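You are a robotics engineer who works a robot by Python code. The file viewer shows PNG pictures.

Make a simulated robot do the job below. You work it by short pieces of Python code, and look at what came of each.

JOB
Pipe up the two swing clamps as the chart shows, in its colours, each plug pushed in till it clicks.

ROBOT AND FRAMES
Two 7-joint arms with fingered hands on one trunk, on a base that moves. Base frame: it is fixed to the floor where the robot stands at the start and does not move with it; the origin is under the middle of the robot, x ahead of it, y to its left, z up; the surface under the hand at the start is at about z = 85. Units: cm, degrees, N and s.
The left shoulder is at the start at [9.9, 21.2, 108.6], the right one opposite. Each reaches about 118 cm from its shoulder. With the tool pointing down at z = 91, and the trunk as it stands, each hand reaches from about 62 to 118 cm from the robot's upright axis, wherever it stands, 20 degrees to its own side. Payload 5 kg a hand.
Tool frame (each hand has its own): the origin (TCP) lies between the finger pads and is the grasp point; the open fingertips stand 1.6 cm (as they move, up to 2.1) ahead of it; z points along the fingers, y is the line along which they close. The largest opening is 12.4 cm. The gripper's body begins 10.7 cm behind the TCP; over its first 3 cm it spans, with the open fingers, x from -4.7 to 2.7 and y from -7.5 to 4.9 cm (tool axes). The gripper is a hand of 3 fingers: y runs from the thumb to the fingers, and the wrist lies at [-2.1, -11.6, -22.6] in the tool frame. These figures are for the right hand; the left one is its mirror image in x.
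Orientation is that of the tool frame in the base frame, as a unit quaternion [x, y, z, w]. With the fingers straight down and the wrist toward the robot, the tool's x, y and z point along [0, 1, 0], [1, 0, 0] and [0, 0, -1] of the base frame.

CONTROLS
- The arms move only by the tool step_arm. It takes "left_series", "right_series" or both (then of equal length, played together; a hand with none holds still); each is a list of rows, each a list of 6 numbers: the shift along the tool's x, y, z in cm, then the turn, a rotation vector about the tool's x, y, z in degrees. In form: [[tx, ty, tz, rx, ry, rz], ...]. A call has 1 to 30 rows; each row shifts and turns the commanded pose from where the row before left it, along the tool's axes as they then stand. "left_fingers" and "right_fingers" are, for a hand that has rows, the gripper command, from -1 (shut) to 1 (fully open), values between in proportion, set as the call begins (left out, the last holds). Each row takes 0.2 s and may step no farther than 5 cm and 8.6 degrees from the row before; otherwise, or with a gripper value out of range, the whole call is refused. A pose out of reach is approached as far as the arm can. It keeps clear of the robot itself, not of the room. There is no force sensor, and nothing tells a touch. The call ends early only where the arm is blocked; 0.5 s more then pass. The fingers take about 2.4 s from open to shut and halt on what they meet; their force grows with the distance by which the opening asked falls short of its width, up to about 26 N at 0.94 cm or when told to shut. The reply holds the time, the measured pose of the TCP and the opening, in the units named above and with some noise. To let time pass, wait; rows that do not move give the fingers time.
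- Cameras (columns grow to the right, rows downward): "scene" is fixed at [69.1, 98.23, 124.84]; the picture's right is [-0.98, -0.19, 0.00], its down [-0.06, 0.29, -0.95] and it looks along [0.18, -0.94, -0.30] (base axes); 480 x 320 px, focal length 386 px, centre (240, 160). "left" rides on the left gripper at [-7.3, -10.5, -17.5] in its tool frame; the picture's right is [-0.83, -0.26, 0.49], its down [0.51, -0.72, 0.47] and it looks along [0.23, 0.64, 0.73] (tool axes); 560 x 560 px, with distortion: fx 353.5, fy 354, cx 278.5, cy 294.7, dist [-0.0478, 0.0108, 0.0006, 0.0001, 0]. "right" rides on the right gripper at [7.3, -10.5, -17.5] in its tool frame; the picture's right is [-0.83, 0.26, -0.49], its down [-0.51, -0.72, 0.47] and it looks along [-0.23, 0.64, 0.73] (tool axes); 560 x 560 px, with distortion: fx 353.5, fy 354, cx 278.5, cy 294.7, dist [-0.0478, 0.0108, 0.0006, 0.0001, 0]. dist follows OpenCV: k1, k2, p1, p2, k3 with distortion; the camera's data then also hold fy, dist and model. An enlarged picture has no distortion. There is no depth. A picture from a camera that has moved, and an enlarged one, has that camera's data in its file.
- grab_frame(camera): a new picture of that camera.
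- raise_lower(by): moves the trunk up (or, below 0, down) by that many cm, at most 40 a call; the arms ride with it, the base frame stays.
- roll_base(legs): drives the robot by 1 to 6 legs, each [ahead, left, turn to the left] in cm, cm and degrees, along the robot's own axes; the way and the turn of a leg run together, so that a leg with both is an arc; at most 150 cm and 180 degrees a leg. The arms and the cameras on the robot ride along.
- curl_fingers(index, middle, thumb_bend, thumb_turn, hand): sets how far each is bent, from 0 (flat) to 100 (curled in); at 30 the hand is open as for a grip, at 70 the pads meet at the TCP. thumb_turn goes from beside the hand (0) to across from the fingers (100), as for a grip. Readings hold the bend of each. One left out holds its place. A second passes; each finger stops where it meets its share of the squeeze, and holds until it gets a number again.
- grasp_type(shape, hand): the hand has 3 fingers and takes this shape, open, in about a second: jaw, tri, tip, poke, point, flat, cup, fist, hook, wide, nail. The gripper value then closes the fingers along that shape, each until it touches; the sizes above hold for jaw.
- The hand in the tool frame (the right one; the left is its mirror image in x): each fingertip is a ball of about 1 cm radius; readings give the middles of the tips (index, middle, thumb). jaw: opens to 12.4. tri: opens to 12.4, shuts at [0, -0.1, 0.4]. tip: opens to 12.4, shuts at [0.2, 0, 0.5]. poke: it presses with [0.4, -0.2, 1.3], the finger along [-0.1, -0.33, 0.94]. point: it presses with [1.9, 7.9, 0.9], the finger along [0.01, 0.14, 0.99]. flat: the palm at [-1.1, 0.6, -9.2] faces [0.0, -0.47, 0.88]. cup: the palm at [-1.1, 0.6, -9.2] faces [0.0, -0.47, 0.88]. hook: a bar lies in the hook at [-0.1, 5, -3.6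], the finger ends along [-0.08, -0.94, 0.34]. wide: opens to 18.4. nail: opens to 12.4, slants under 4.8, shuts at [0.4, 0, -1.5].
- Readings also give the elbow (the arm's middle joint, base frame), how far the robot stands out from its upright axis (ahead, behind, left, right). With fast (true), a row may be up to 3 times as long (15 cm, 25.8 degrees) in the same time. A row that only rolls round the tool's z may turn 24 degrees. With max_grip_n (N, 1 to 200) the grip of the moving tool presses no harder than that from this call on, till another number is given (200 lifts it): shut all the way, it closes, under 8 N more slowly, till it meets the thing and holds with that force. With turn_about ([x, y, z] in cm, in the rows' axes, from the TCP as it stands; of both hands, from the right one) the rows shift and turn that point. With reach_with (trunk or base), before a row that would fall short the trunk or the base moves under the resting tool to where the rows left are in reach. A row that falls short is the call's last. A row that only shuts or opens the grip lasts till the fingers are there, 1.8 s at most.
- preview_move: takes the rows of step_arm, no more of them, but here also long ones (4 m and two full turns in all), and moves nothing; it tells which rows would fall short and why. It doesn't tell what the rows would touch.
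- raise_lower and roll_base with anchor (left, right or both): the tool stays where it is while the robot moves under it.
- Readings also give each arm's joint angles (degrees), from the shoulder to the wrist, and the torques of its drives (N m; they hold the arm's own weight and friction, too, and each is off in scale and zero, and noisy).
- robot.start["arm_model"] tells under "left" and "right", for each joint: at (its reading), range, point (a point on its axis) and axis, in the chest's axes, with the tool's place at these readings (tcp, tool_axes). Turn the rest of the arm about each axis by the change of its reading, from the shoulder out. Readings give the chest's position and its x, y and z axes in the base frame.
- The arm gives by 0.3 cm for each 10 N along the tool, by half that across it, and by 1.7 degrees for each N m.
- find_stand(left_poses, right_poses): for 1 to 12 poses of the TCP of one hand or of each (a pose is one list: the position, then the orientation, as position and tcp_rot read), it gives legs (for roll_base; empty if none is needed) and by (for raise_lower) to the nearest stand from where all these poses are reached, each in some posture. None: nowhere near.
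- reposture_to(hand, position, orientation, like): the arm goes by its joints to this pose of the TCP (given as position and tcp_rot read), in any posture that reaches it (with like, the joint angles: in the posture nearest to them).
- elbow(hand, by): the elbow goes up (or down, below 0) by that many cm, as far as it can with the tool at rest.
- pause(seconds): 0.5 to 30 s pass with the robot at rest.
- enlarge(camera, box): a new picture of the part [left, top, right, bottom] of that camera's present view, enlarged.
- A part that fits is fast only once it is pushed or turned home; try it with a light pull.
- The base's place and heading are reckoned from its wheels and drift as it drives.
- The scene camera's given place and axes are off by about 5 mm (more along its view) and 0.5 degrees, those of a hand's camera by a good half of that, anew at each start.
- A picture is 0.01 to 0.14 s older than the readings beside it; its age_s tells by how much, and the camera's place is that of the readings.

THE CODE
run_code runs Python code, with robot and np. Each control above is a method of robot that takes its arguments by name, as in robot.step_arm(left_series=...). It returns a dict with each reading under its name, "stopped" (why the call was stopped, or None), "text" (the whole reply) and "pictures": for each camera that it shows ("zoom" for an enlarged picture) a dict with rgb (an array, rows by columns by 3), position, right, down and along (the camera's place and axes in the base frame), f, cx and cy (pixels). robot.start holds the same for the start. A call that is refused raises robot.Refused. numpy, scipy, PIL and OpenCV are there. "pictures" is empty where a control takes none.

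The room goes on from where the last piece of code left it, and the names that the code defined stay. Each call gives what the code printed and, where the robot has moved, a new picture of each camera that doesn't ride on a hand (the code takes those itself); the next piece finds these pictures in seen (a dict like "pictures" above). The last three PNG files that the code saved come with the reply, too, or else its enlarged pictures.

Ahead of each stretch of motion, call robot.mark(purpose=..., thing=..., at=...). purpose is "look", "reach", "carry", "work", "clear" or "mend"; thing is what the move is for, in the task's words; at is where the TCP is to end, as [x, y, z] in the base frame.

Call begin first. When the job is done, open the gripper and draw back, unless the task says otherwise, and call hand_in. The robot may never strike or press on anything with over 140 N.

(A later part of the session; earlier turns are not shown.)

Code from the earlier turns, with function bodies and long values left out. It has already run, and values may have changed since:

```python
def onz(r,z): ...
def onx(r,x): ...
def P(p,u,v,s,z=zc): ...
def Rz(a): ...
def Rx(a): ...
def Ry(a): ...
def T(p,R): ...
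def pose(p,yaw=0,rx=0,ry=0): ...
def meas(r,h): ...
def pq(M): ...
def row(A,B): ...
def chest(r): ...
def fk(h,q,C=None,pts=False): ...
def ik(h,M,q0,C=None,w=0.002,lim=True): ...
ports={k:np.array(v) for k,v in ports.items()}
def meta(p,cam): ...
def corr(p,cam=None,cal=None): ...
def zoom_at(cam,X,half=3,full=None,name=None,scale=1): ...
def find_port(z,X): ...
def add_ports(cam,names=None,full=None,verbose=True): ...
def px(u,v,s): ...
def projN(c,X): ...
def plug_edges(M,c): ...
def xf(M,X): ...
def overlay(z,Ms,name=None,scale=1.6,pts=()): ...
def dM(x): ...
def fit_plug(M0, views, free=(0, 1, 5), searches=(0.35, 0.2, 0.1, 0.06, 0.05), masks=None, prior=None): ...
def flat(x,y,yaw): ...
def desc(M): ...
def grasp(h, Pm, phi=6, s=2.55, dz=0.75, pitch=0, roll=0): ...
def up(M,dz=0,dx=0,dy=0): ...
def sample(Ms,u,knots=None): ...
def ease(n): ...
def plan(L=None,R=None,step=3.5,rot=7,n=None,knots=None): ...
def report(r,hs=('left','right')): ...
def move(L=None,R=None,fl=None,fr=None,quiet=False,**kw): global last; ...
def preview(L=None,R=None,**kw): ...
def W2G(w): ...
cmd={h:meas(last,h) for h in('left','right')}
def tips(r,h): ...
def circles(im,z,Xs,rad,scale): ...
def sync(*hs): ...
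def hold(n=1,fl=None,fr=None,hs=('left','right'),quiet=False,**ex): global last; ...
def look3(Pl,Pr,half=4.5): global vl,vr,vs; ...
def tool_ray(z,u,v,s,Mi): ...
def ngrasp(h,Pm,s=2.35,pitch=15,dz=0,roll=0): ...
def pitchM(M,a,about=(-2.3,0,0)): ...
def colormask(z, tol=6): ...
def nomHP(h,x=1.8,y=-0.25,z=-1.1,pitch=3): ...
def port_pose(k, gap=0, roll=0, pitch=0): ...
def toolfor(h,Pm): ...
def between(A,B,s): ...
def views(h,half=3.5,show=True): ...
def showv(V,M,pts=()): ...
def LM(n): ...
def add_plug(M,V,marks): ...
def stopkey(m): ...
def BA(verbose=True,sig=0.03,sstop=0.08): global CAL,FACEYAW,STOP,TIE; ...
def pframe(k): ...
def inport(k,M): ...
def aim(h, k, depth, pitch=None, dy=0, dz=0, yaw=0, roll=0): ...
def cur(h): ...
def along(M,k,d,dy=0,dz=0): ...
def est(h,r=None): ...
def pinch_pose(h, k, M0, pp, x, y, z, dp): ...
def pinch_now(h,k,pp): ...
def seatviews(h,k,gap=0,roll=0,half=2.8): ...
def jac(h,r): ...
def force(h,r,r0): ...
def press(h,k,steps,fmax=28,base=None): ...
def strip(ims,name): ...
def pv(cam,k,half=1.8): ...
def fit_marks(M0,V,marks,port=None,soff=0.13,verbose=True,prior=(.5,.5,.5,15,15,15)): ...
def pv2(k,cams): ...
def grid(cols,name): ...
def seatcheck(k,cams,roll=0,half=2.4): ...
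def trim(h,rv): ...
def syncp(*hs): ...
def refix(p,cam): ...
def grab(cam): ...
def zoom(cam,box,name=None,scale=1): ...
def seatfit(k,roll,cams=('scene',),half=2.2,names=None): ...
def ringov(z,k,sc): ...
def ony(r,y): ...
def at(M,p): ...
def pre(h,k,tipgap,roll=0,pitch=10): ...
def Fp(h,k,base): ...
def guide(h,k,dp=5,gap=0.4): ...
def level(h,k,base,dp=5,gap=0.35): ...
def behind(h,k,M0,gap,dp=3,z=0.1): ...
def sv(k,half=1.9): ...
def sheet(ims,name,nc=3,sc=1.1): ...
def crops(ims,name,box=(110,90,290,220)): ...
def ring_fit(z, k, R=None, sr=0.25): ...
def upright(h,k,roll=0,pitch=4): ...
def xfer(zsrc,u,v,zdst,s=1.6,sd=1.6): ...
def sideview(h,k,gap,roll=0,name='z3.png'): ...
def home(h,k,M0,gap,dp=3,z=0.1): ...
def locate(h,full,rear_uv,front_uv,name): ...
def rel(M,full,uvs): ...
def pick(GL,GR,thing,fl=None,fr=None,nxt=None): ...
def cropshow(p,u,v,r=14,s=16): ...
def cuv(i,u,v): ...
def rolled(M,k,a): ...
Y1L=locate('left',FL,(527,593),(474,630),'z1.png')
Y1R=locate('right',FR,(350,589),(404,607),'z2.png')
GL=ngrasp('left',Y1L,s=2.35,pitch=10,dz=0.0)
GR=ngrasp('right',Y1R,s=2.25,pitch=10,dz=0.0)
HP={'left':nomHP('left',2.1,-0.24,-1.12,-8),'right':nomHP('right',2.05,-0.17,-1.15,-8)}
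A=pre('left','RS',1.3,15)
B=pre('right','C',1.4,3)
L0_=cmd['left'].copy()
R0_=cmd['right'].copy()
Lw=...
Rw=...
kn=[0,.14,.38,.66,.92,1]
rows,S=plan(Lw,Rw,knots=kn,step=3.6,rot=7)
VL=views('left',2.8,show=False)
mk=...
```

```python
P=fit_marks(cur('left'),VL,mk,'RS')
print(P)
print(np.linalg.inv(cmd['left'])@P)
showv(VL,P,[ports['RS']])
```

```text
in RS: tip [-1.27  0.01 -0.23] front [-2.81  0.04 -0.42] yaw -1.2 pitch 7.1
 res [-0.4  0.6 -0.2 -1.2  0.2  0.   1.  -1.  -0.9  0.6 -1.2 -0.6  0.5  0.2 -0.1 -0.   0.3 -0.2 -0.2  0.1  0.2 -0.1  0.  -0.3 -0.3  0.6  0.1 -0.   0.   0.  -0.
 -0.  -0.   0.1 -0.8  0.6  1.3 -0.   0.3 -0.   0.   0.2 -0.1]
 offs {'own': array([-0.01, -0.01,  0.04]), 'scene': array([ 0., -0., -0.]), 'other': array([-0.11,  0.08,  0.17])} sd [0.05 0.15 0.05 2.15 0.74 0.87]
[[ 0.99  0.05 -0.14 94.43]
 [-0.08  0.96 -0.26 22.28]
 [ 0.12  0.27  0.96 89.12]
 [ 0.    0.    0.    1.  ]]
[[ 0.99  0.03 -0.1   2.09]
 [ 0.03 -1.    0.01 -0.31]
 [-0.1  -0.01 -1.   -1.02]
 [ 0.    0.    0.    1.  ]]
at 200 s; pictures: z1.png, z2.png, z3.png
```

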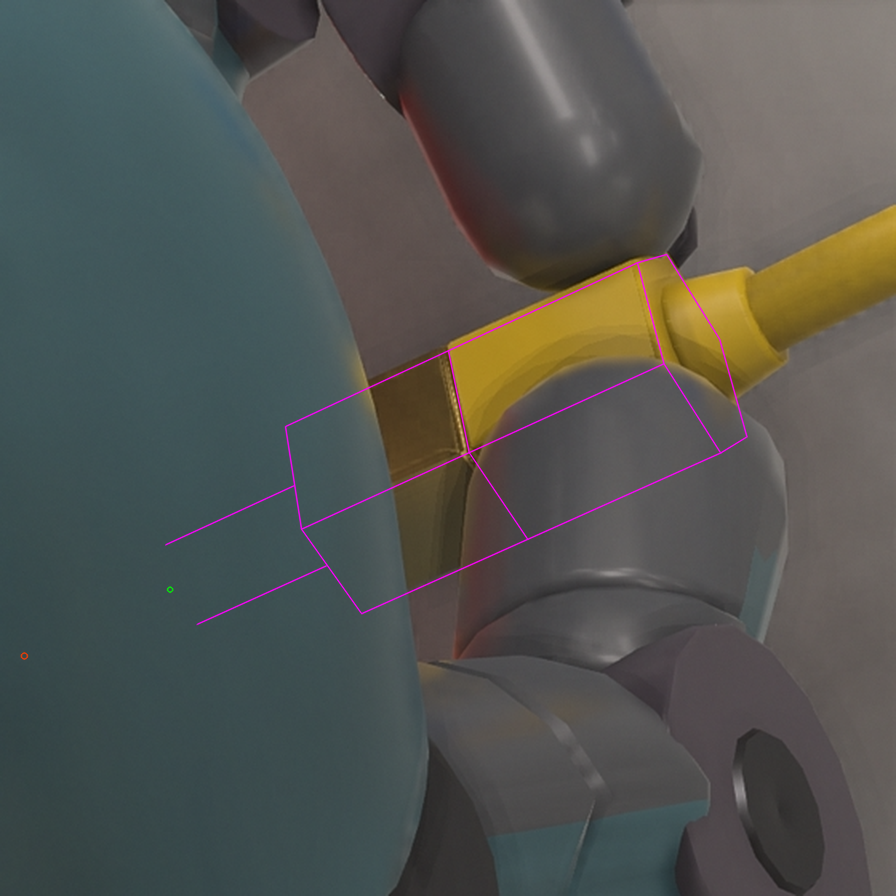

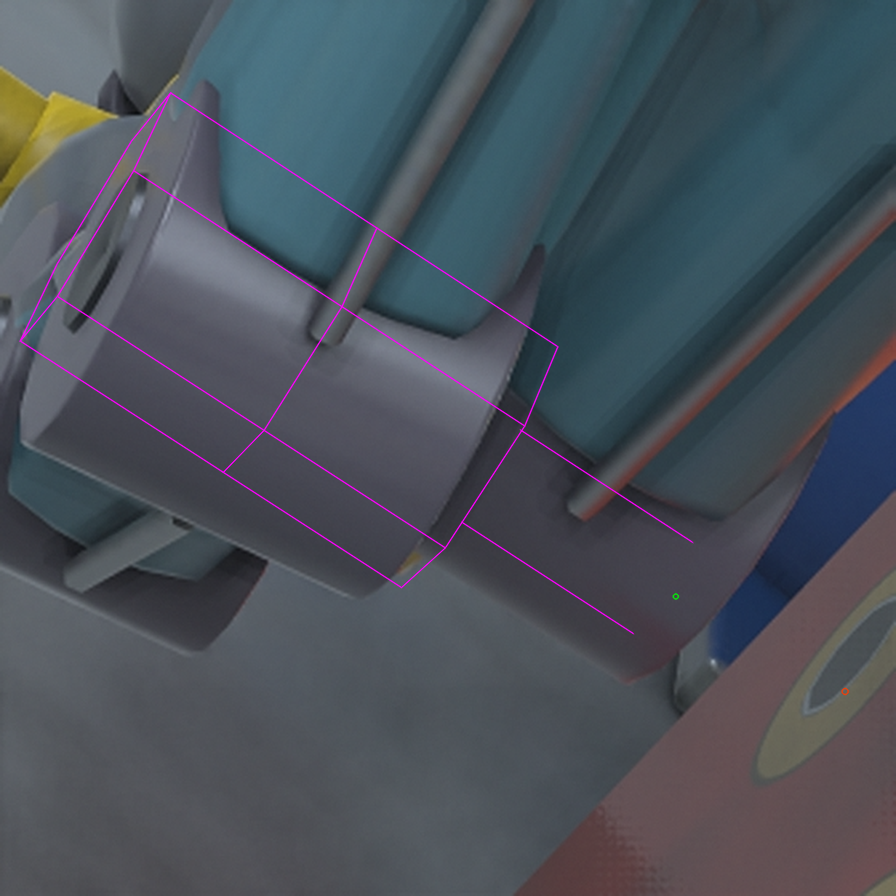

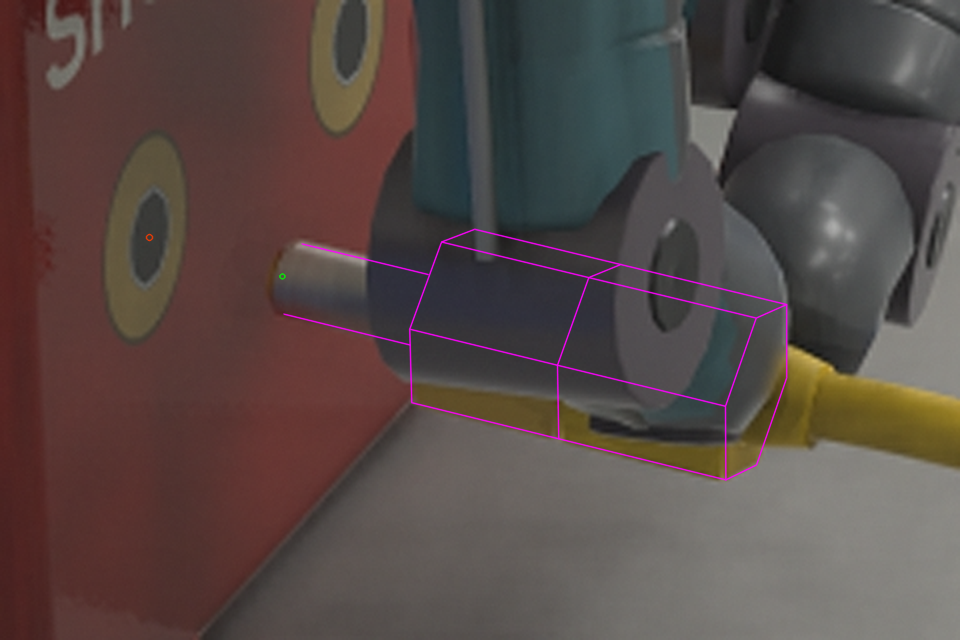

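```python
HP['left']=np.linalg.inv(cmd['left'])@P
robot.mark(purpose='work',thing='yellow tube plug into the red clamp SHUT port',at=[float(v) for v in aim('left','RS',1.5,pitch=5)[:3,3]])
base,F=guide('left','RS')
if F[0]<6.5:
    M0,pp=level('left','RS',base)
    sideview('left','RS',0.6,15)
else:
    sideview('left','RS',1.0,15)
```

```text
entered: F [3.86 0.01 1.12] pos err [-0.2 -0.1  0. ]
levelled: s 2.56 pinch [-2.96  0.08 -0.14] F [ 8.21 -0.85  4.04]
at 203 s; pictures: scene, z3.png, z1.png
```

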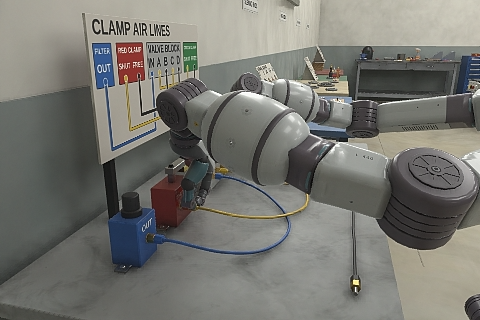

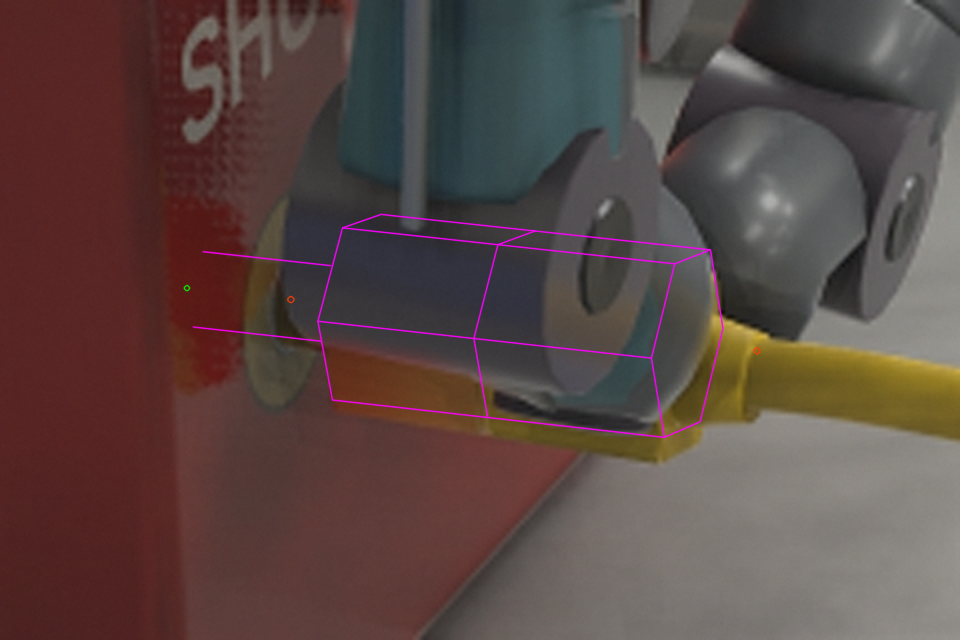

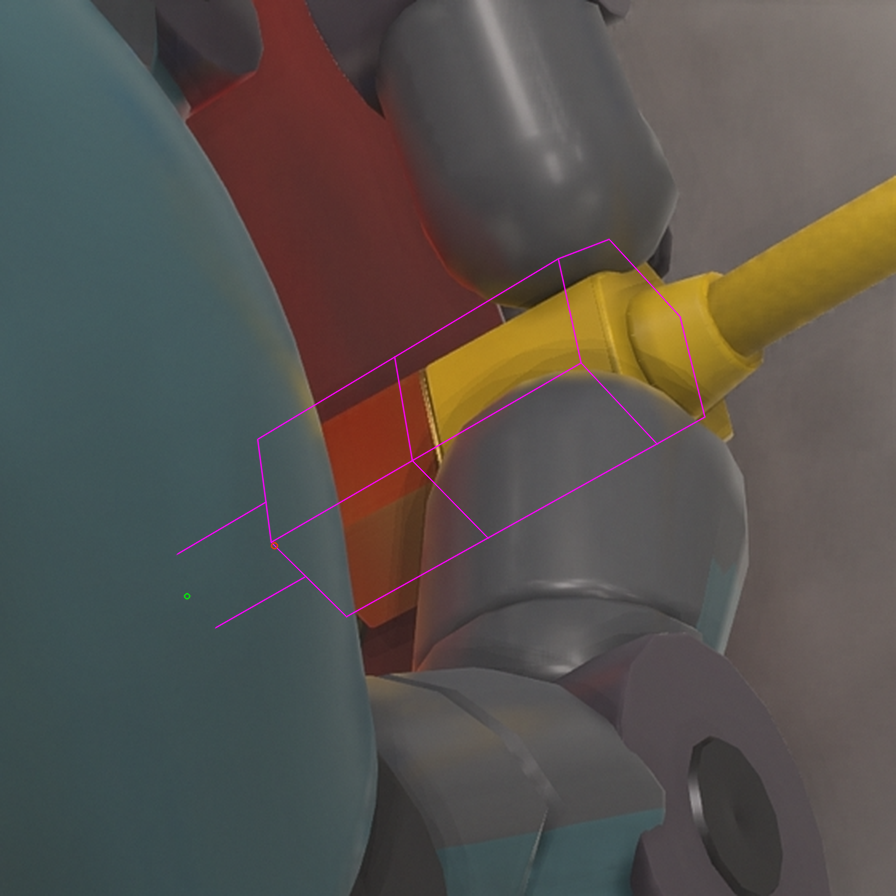

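```python
base=home('left','RS',M0,0.6,z=0.15)
```

```text
behind: tips [-4.53 -0.94 -0.2  -4.32  0.99  0.59] w 0.0
cmd x -2.65 tips x [-3.72 -3.66] F [31.18  4.32  2.09] w 0.0
cmd x -4.39 tips x [-4.07 -4.04] F [-8.11  0.55 -0.28] w 0.0
at 210 s; pictures: scene, z1.png
```

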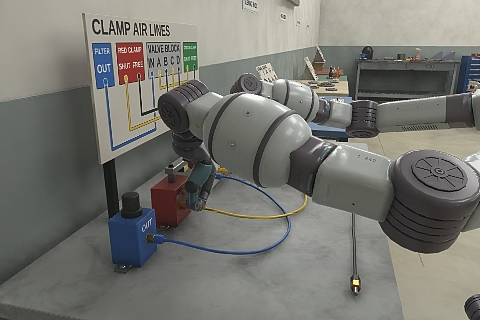

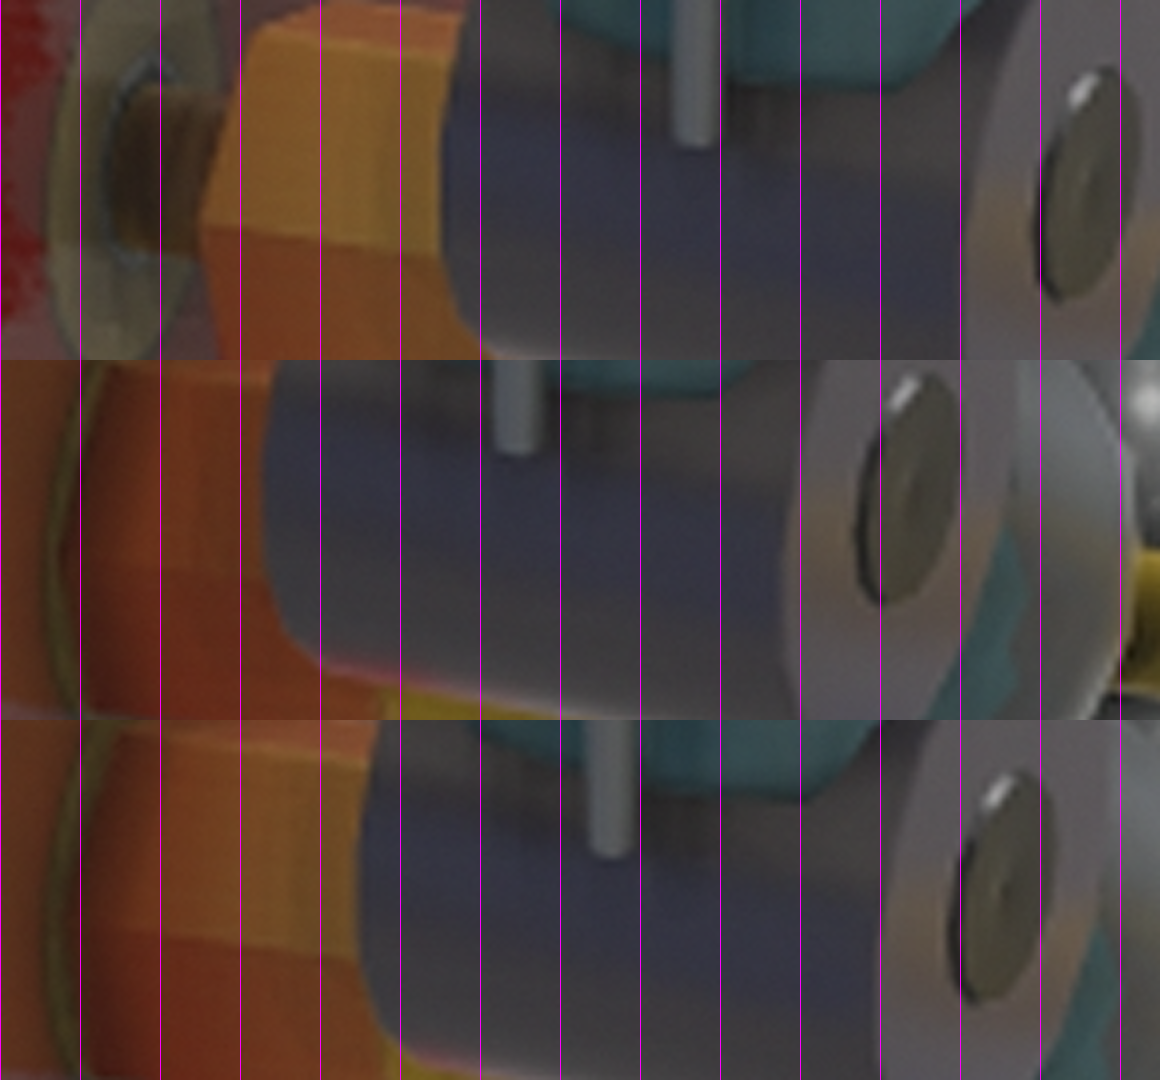

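```python
VR=views('right',2.8,show=False); showv(VR,cur('right'),[ports['C'],ports['D'],ports['B']])
print(cmd['right'],est('right'))
```

```text
[[ -1.     0.05   0.04  90.38]
 [  0.05   1.     0.05 -12.6 ]
 [ -0.04   0.05  -1.    88.15]
 [  0.     0.     0.     1.  ]] [[ -1.     0.05   0.03  90.42]
 [  0.05   1.     0.05 -12.49]
 [ -0.03   0.05  -1.    87.97]
 [  0.     0.     0.     1.  ]]
at 210 s; pictures: z1.png, z2.png, z3.png
```

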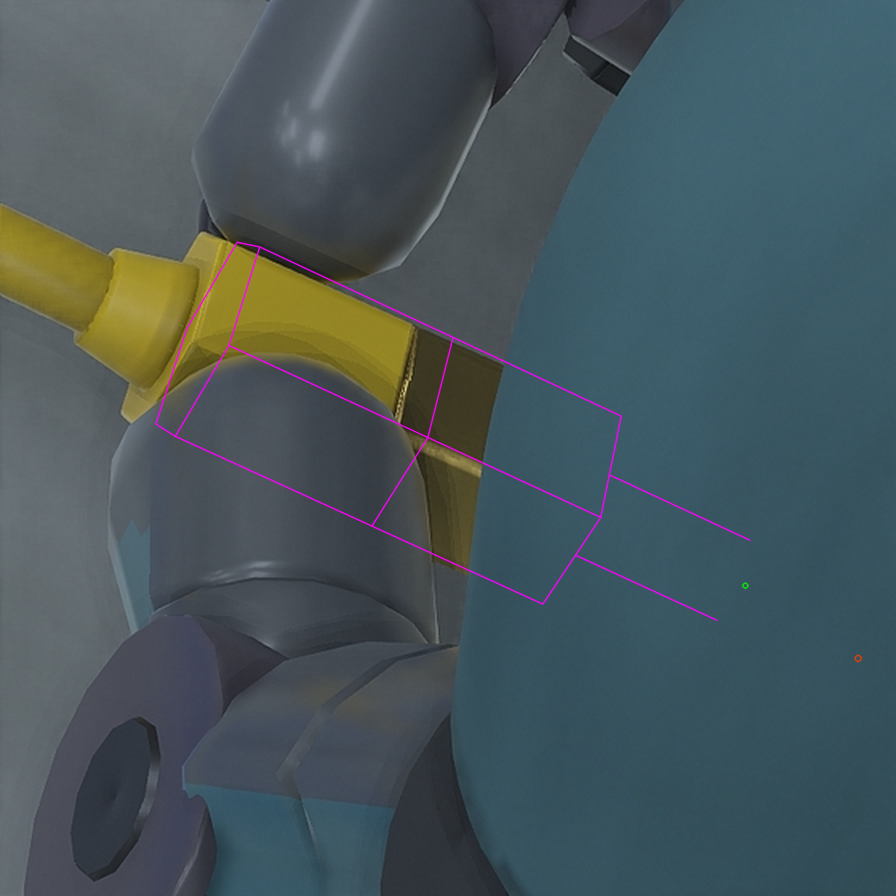

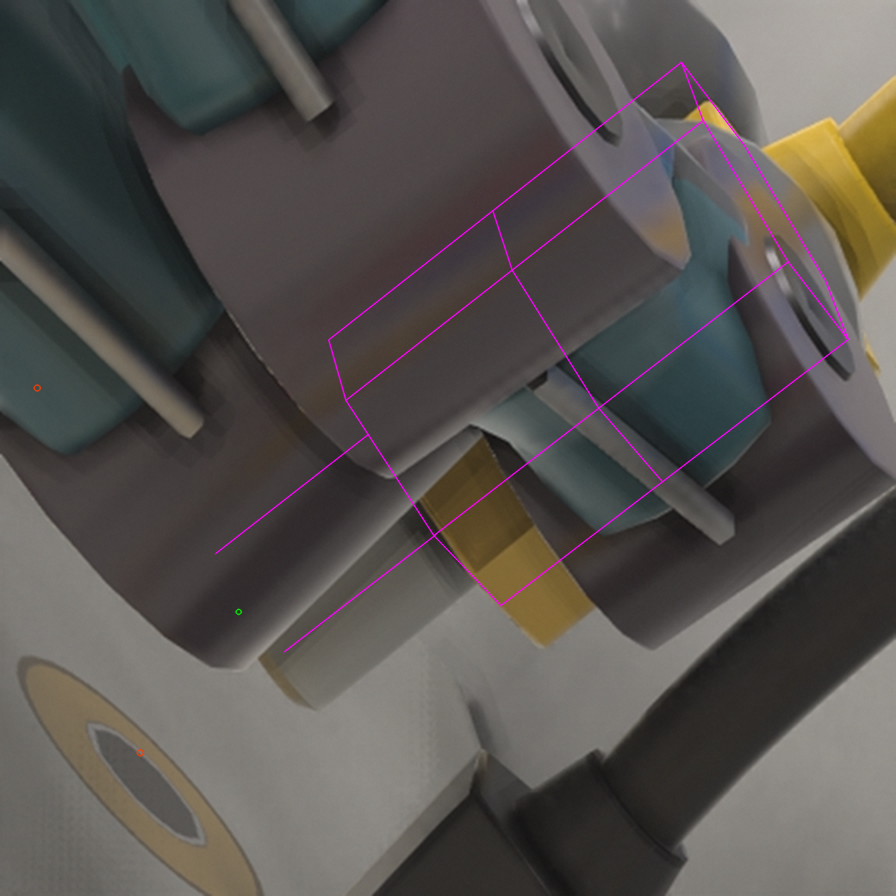

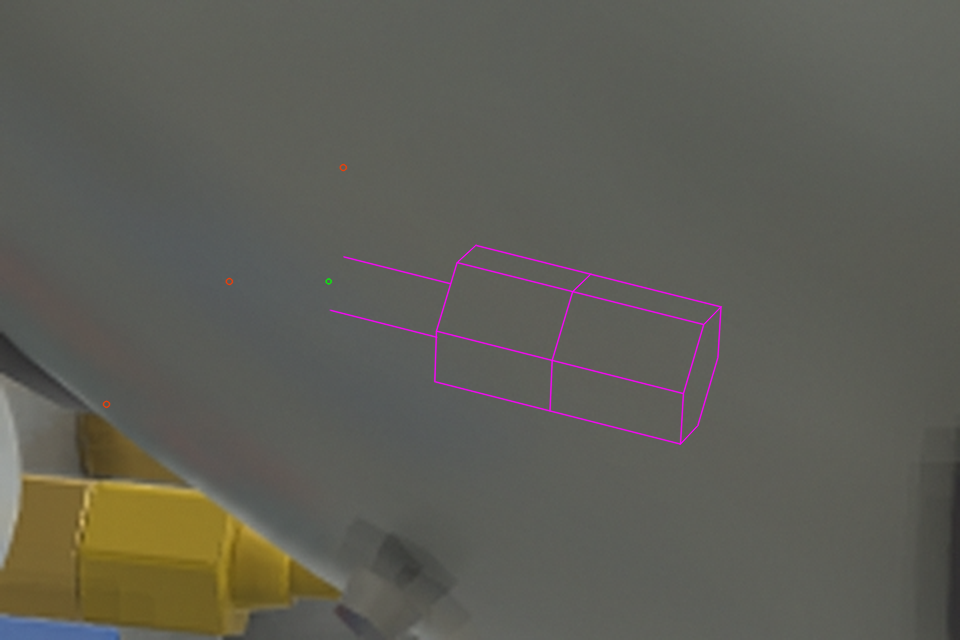

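```python
VRo=VR['other'];VRown=VR['own'];cmdR_at=est('right').copy()
H=up(ngrasp('left',flat(60.8,41.3,85),pitch=10),7,dx=-1.5)
robot.mark(purpose='clear',thing='yellow tube plug in the red clamp SHUT port',at=[float(v) for v in H[:3,3]])
move(L=[along(cmd['left'],'RS',0.3)],n=3,fl=W2G(2.7),quiet=True)
A=along(cmd['left']@T([0,0,-3.5],np.eye(3)),'RS',-0.8)
print(preview([A,up(between(A,H,0.5),3),H],step=3.5,rot=7)[:600])
```

```text
every row is in reach
left fingertips at the last pose, as now bent (base frame): [[61.8, 38.7, 92.9], [59.0, 39.9, 97.4], [56.9, 39.3, 93.2]]
at 211 s; pictures: scene
```

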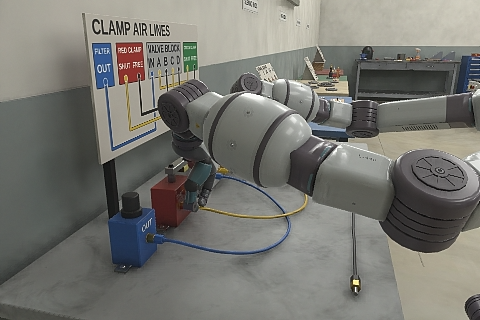

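```python
move(L=[A],step=1.5,rot=7,quiet=True)
move(L=[up(between(A,H,0.5),3),H],step=3.5,rot=7)
syncp()
M,vs_=seatfit('RS',15);overlay(vs_[0],[M],'z1.png',2,[ports['RS']])
VR=views('right',2.8,show=False)
overlay(VR['other'],[cur('right')],'z2.png',1.6,[ports['C'],ports['D'],ports['B']])
overlay(VR['scene'],[cur('right')],'z3.png',2,[ports['C'],ports['D'],ports['B']])
print(est('right')[:3,3],cmdR_at[:3,3])
```

```text
rows 15
left pos [59.52 39.52 91.48] err [ 0.13  0.01 -0.06] rot [-0.34  0.05 -0.04] w 2.78 tips [[-0.32, 2.33, -1.39], [1.19, -0.43, -5.71], [-0.16, -2.51, -1.65]] q [98.4, 87.1, -53.7, 134.7, 63.7, -75.4, 41.3]
t 215.9 stopped None chest [8.04, 0.09, 110.07]
in RS: tip [ 1.56  0.01 -0.03] front [ 0.01  0.01 -0.04] yaw -0.1 pitch 0.5 (169, 163)
Traceback (most recent call last):
  File "code93", line 6, in <module>
    overlay(VR['other'],[cur('right')],'z2.png',1.6,[ports['C'],ports['D'],ports['B']])
    ~~~~~~~^^^^^^^^^^^^^^^^^^^^^^^^^^^^^^^^^^^^^^^^^^^^^^^^^^^^^^^^^^^^^^^^^^^^^^^^^^^^
  File "code14", line 31, in overlay
    c=corr(z);im=np.array(Image.fromarray(z['rgb'].astype(np.uint8)).resize((int(z['rgb'].shape[1]*scale),int(z['rgb'].shape[0]*scale)),Image.LANCZOS))
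  File "code12", line 9, in corr
    cam=cam or p['cam']; d=(cal or CAL)[cam]
               ~^^^^^^^
TypeError: 'NoneType' object is not subscriptable
at 216 s; pictures: scene, z1.png
```

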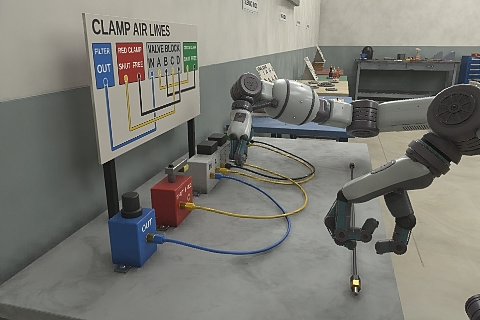

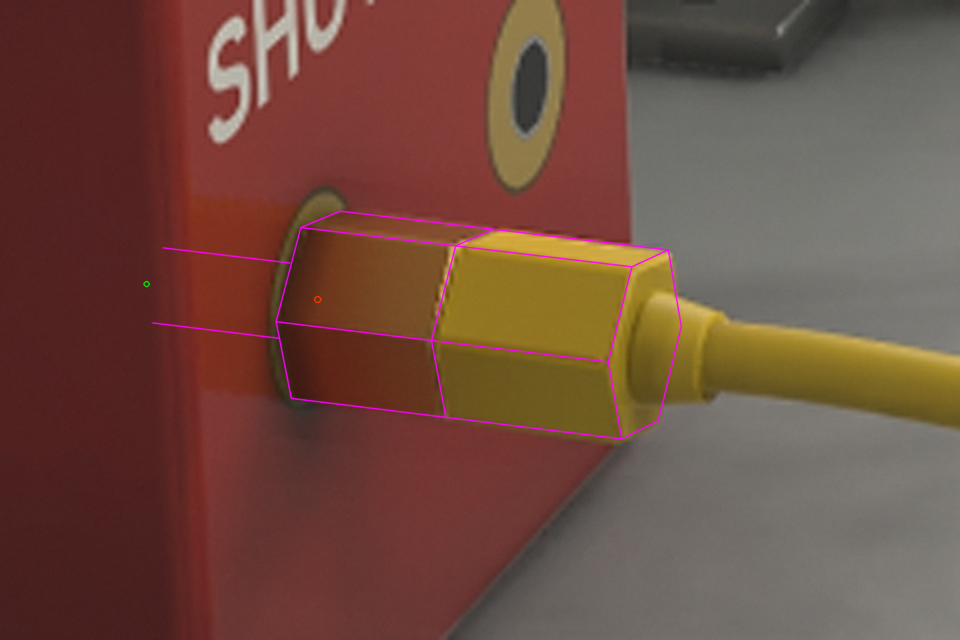

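```python
print(est('right')[:3,3],cmdR_at[:3,3])
overlay(VR['own'],[cur('right')],'z1.png',1.6,[ports['C'],ports['D'],ports['B']])
zD=zoom_at('right',ports['D'],2.5)
overlay(zD,[],'z2.png',1.6,[ports['D']])
overlay(VR['scene'],[cur('right')],'z3.png',2,[ports['C'],ports['D'],ports['B']])
```

```text
[ 90.24 -12.44  88.12] [ 90.42 -12.49  87.97]
at 216 s; pictures: z1.png, z2.png, z3.png
```

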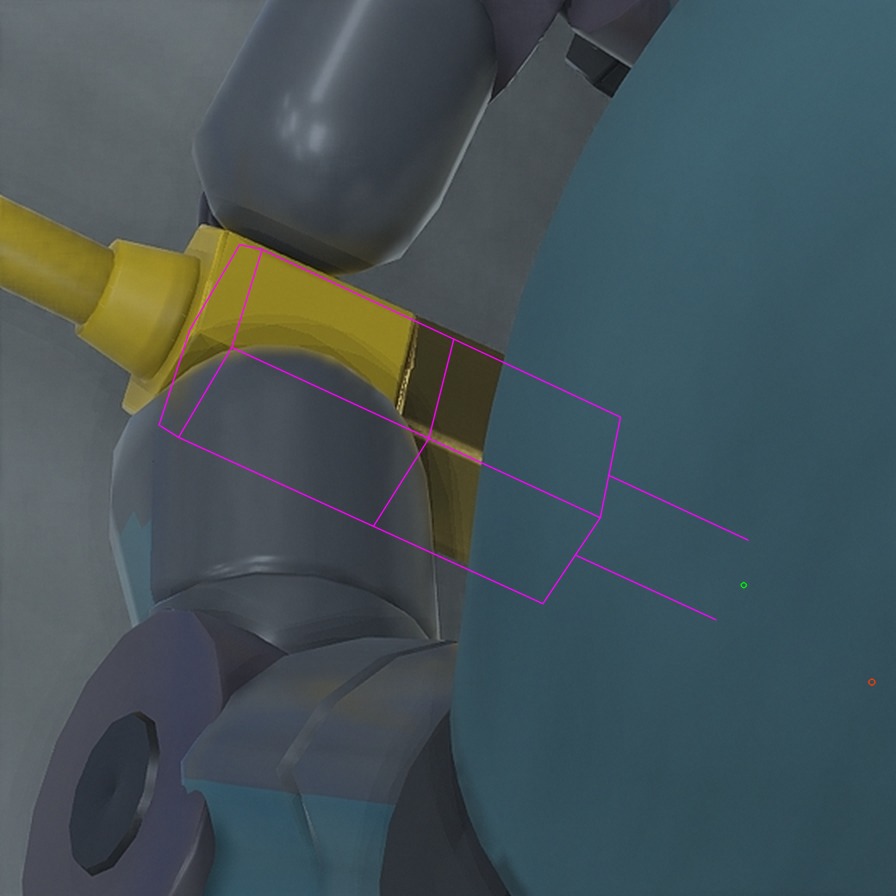

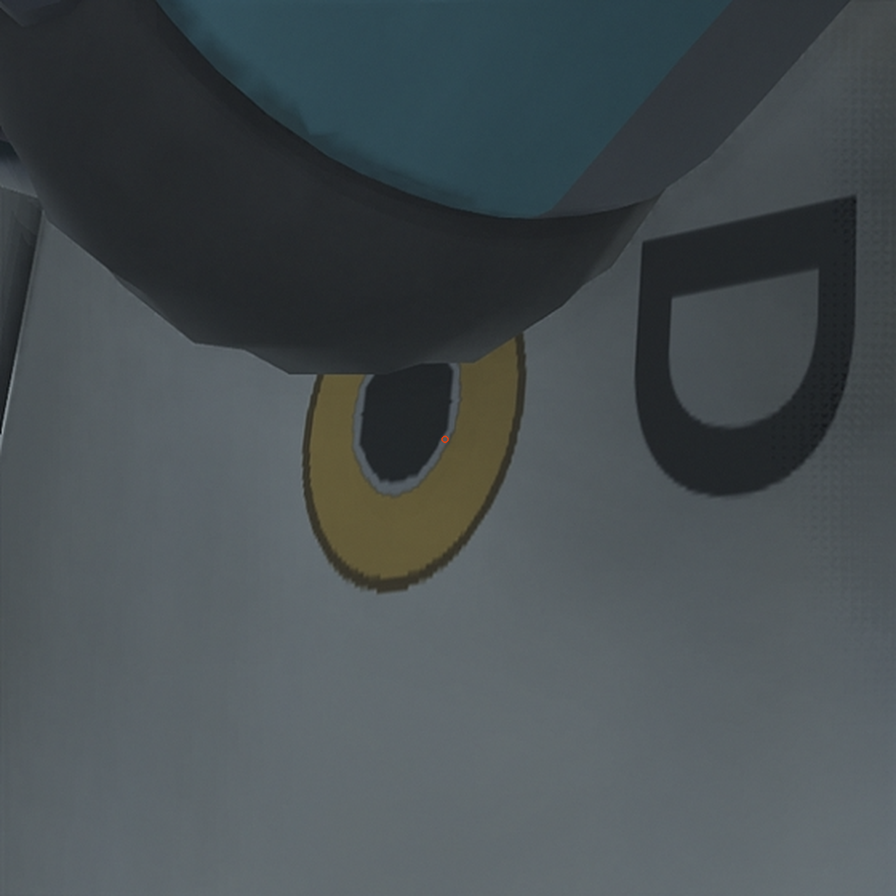

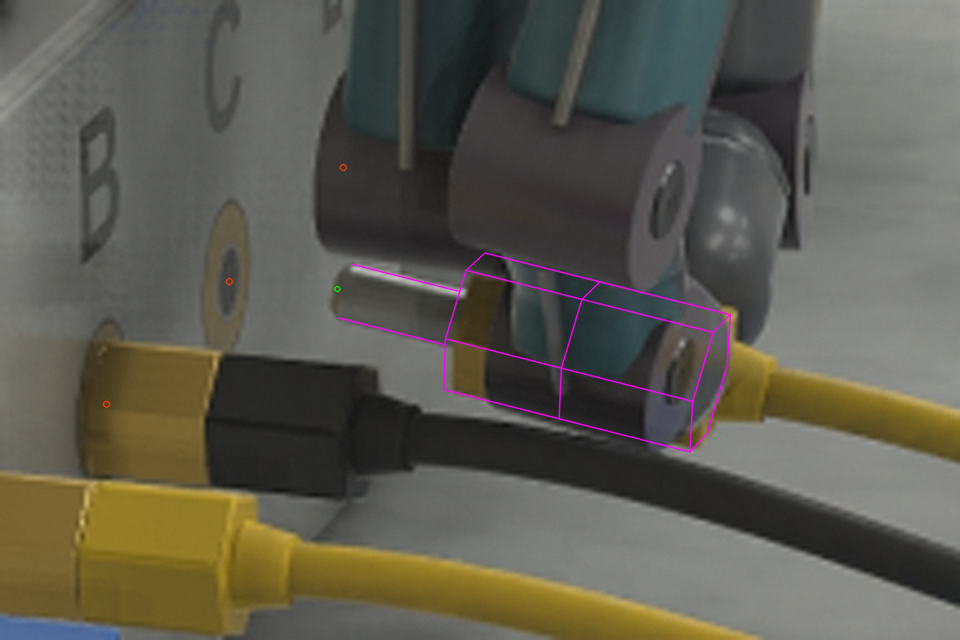

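```python
mk={'own':{'m1':(415,315),'m2':(399,419),'r1':(226,231),'r0':(205,226),'boot':(96,283),'e1':(503,354),'e2':(482,458),'e3':(468,563),'D':xfer(zD,409,414,VR['own'])},
    'scene':{'tip':(339,292),'f0':(453,343),'f5':(452,393),'boot':(769,387),'r5':(698,450),'C':(228,280)}}
P=fit_marks(cur('right'),VR,mk,'C',soff=0.15)
print(np.linalg.inv(cmd['right'])@P)
overlay(VR['own'],[P],'z1.png',1.6,[ports['C']]);overlay(VR['scene'],[P],'z3.png',2,[ports['C']])
# cross-check with the earlier left-camera view
P2=P.copy();P2[:3,3]+=cmdR_at[:3,3]-est('right')[:3,3]
overlay(VRo,[P2],'z2.png',1.6,[ports['C']])
```

```text
in C: tip [-1.41  0.18 -0.01] front [-2.94  0.14 -0.24] yaw 1.5 pitch 8.8
 res [ 0.8  0.6 -1.  -0.5  0.1 -0.3 -0.7 -0.3  0.6  0.6  0.5 -0.4 -0.2  0.1  0.1 -1.5  0.5 -0.4  0.4  0.6 -0.3 -0.4 -0.3 -0.3 -0.   0.6  0.2 -0.6  0.2  0.3  0.3
 -0.   0.3 -0.1 -0.1  0.1 -0.   0.1  0.1]
 offs {'own': array([-0.22,  0.07, -0.07]), 'scene': array([ 0.01, -0.  ,  0.01])} sd [0.03 0.04 0.03 1.84 0.59 0.71]
[[-0.99  0.02  0.12 -1.98]
 [ 0.02  1.    0.   -0.15]
 [-0.12  0.01 -0.99 -1.13]
 [ 0.    0.    0.    1.  ]]
at 216 s; pictures: z1.png, z3.png, z2.png
```

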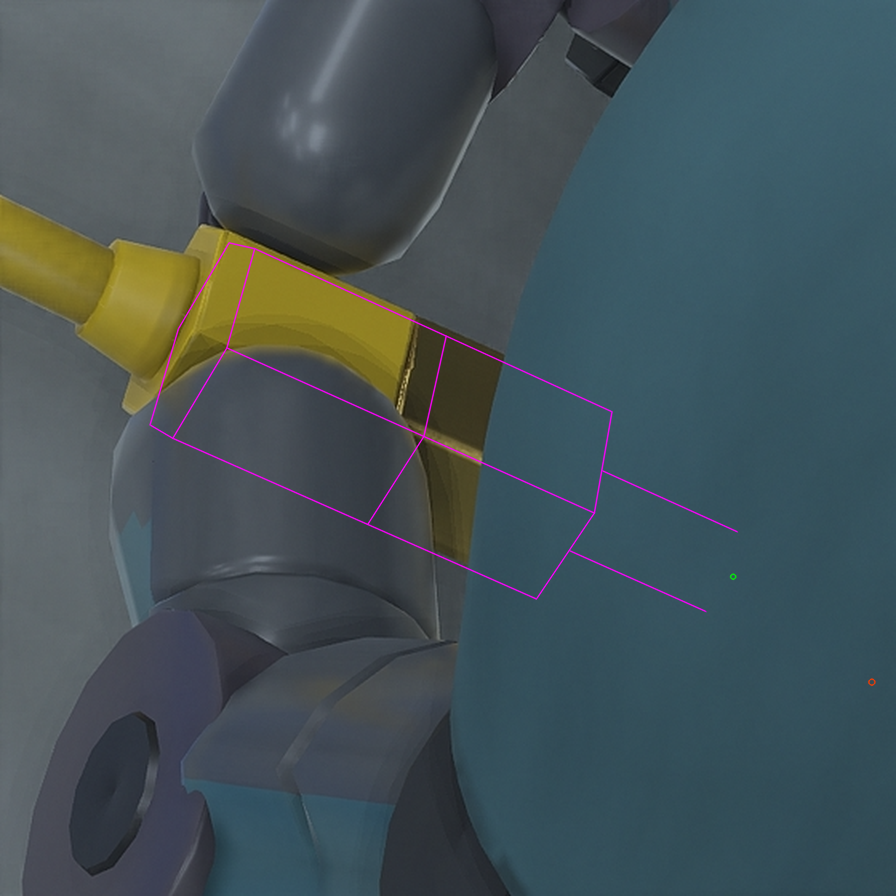

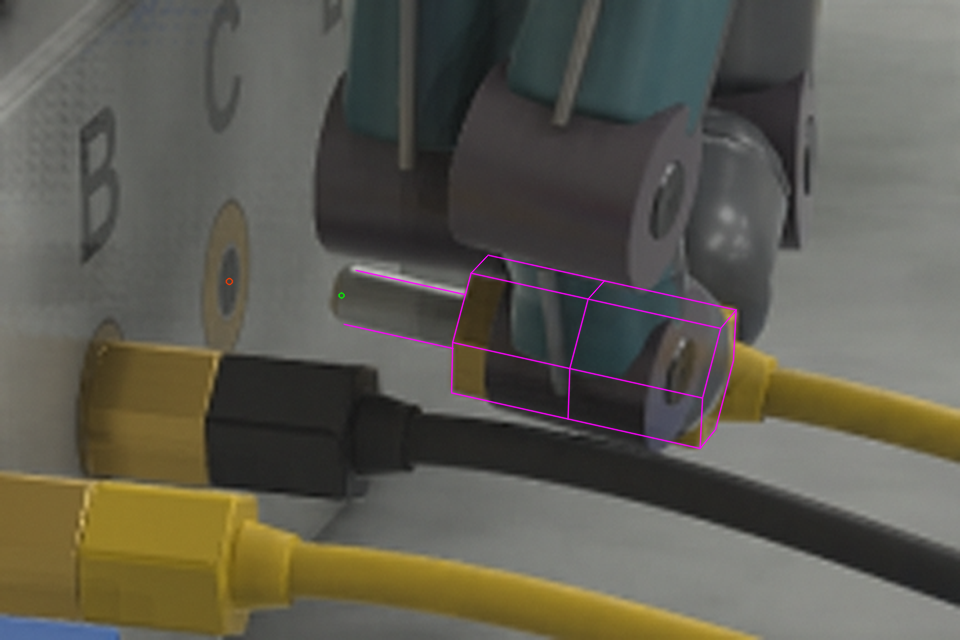

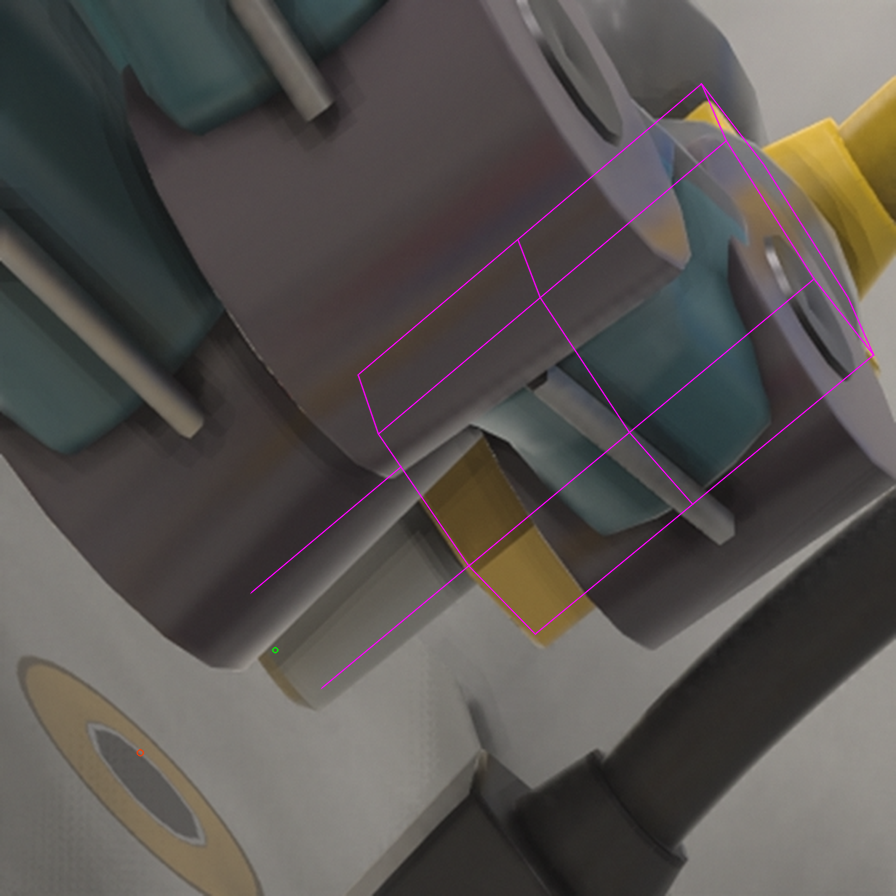

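```python
HP['right']=np.linalg.inv(cmd['right'])@P
robot.mark(purpose='work',thing='yellow tube plug into valve block port C',at=[float(v) for v in aim('right','C',1.5,pitch=5)[:3,3]])
base,F=guide('right','C')
if F[0]<6.5:
    M0,pp=level('right','C',base)
    sideview('right','C',0.6,3)
else:
    sideview('right','C',1.0,3)
```

```text
entered: F [2.95 0.06 0.27] pos err [-0.24 -0.08  0.02]
levelled: s 2.45 pinch [-2.75 -0.   -0.06] F [ 7.8  -0.06  4.19]
at 219 s; pictures: scene, z3.png, z1.png
```

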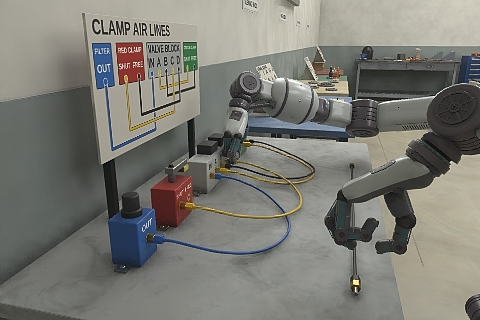

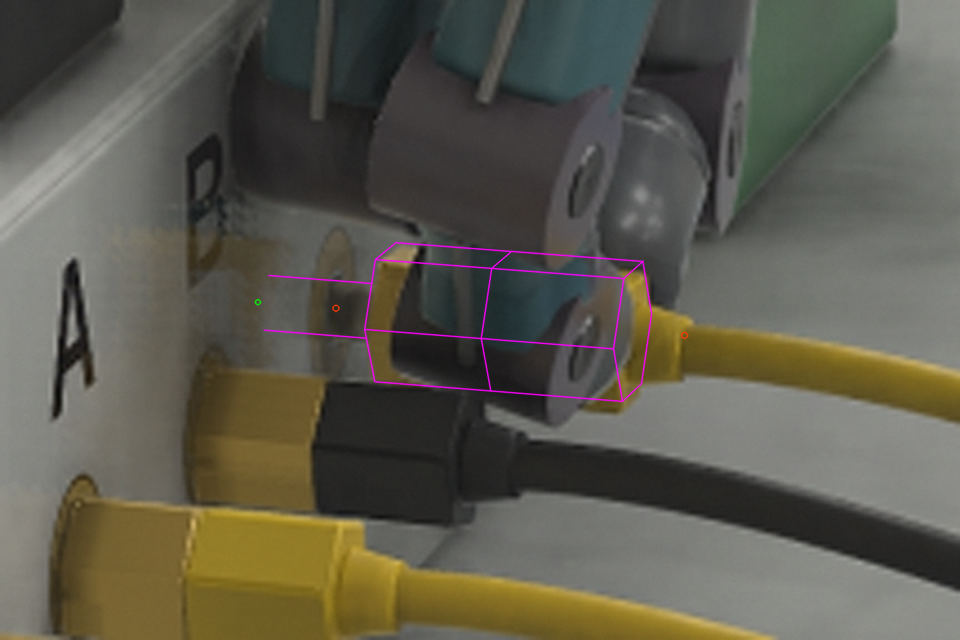

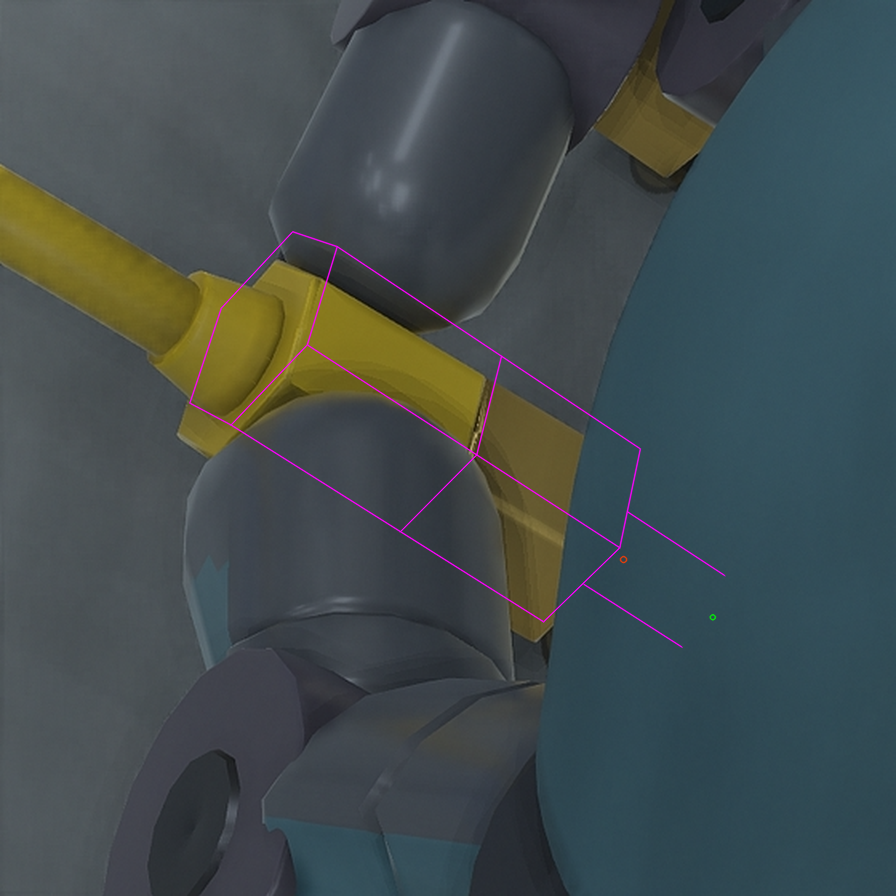

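```python
print(pframe('C')[:3,:3].T@M0[:3,:3])
base=home('right','C',rolled(M0,'C',1),0.6,z=0.15)
```

```text
[[-1.    0.02  0.04]
 [ 0.02  1.    0.05]
 [-0.04  0.06 -1.  ]]
behind: tips [-4.9   0.71  0.21 -4.45 -1.16  0.29] w 0.03
cmd x -2.65 tips x [-3.81 -3.73] F [19.43  1.21  3.26] w 0.03
cmd x -2.31 tips x [-3.67 -3.6 ] F [28.94  1.33  4.64] w 0.03
cmd x -3.95 tips x [-3.91 -3.75] F [-7.63  0.39 -3.3 ] w 0.03
at 228 s; pictures: scene, z1.png
```

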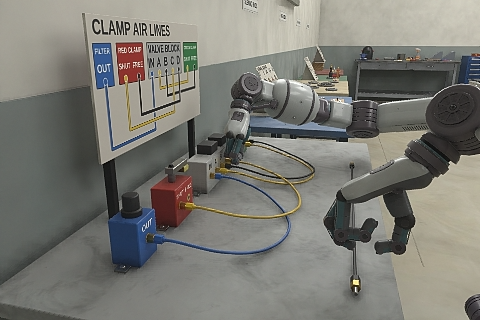

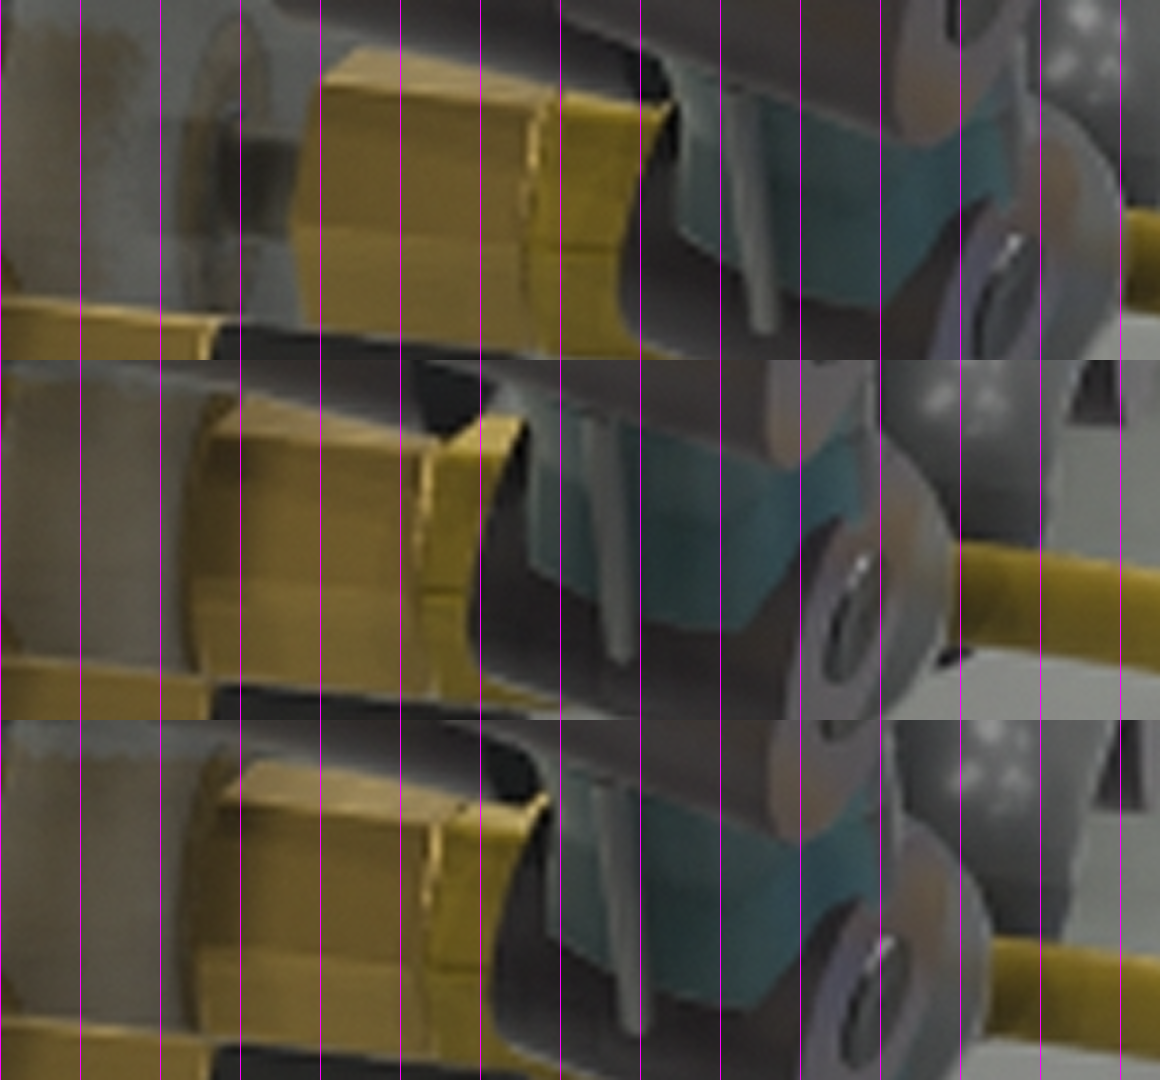

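```python
z=zoom_at('scene',xf(pframe('C'),np.array([-1.0,0,0])),1.6)
overlay(z,[port_pose('C',0.0,0)],'z1.png',2,[ports['C']])
overlay(z,[],'z2.png',2,[])
```

```text
at 228 s; pictures: z1.png, z2.png
```

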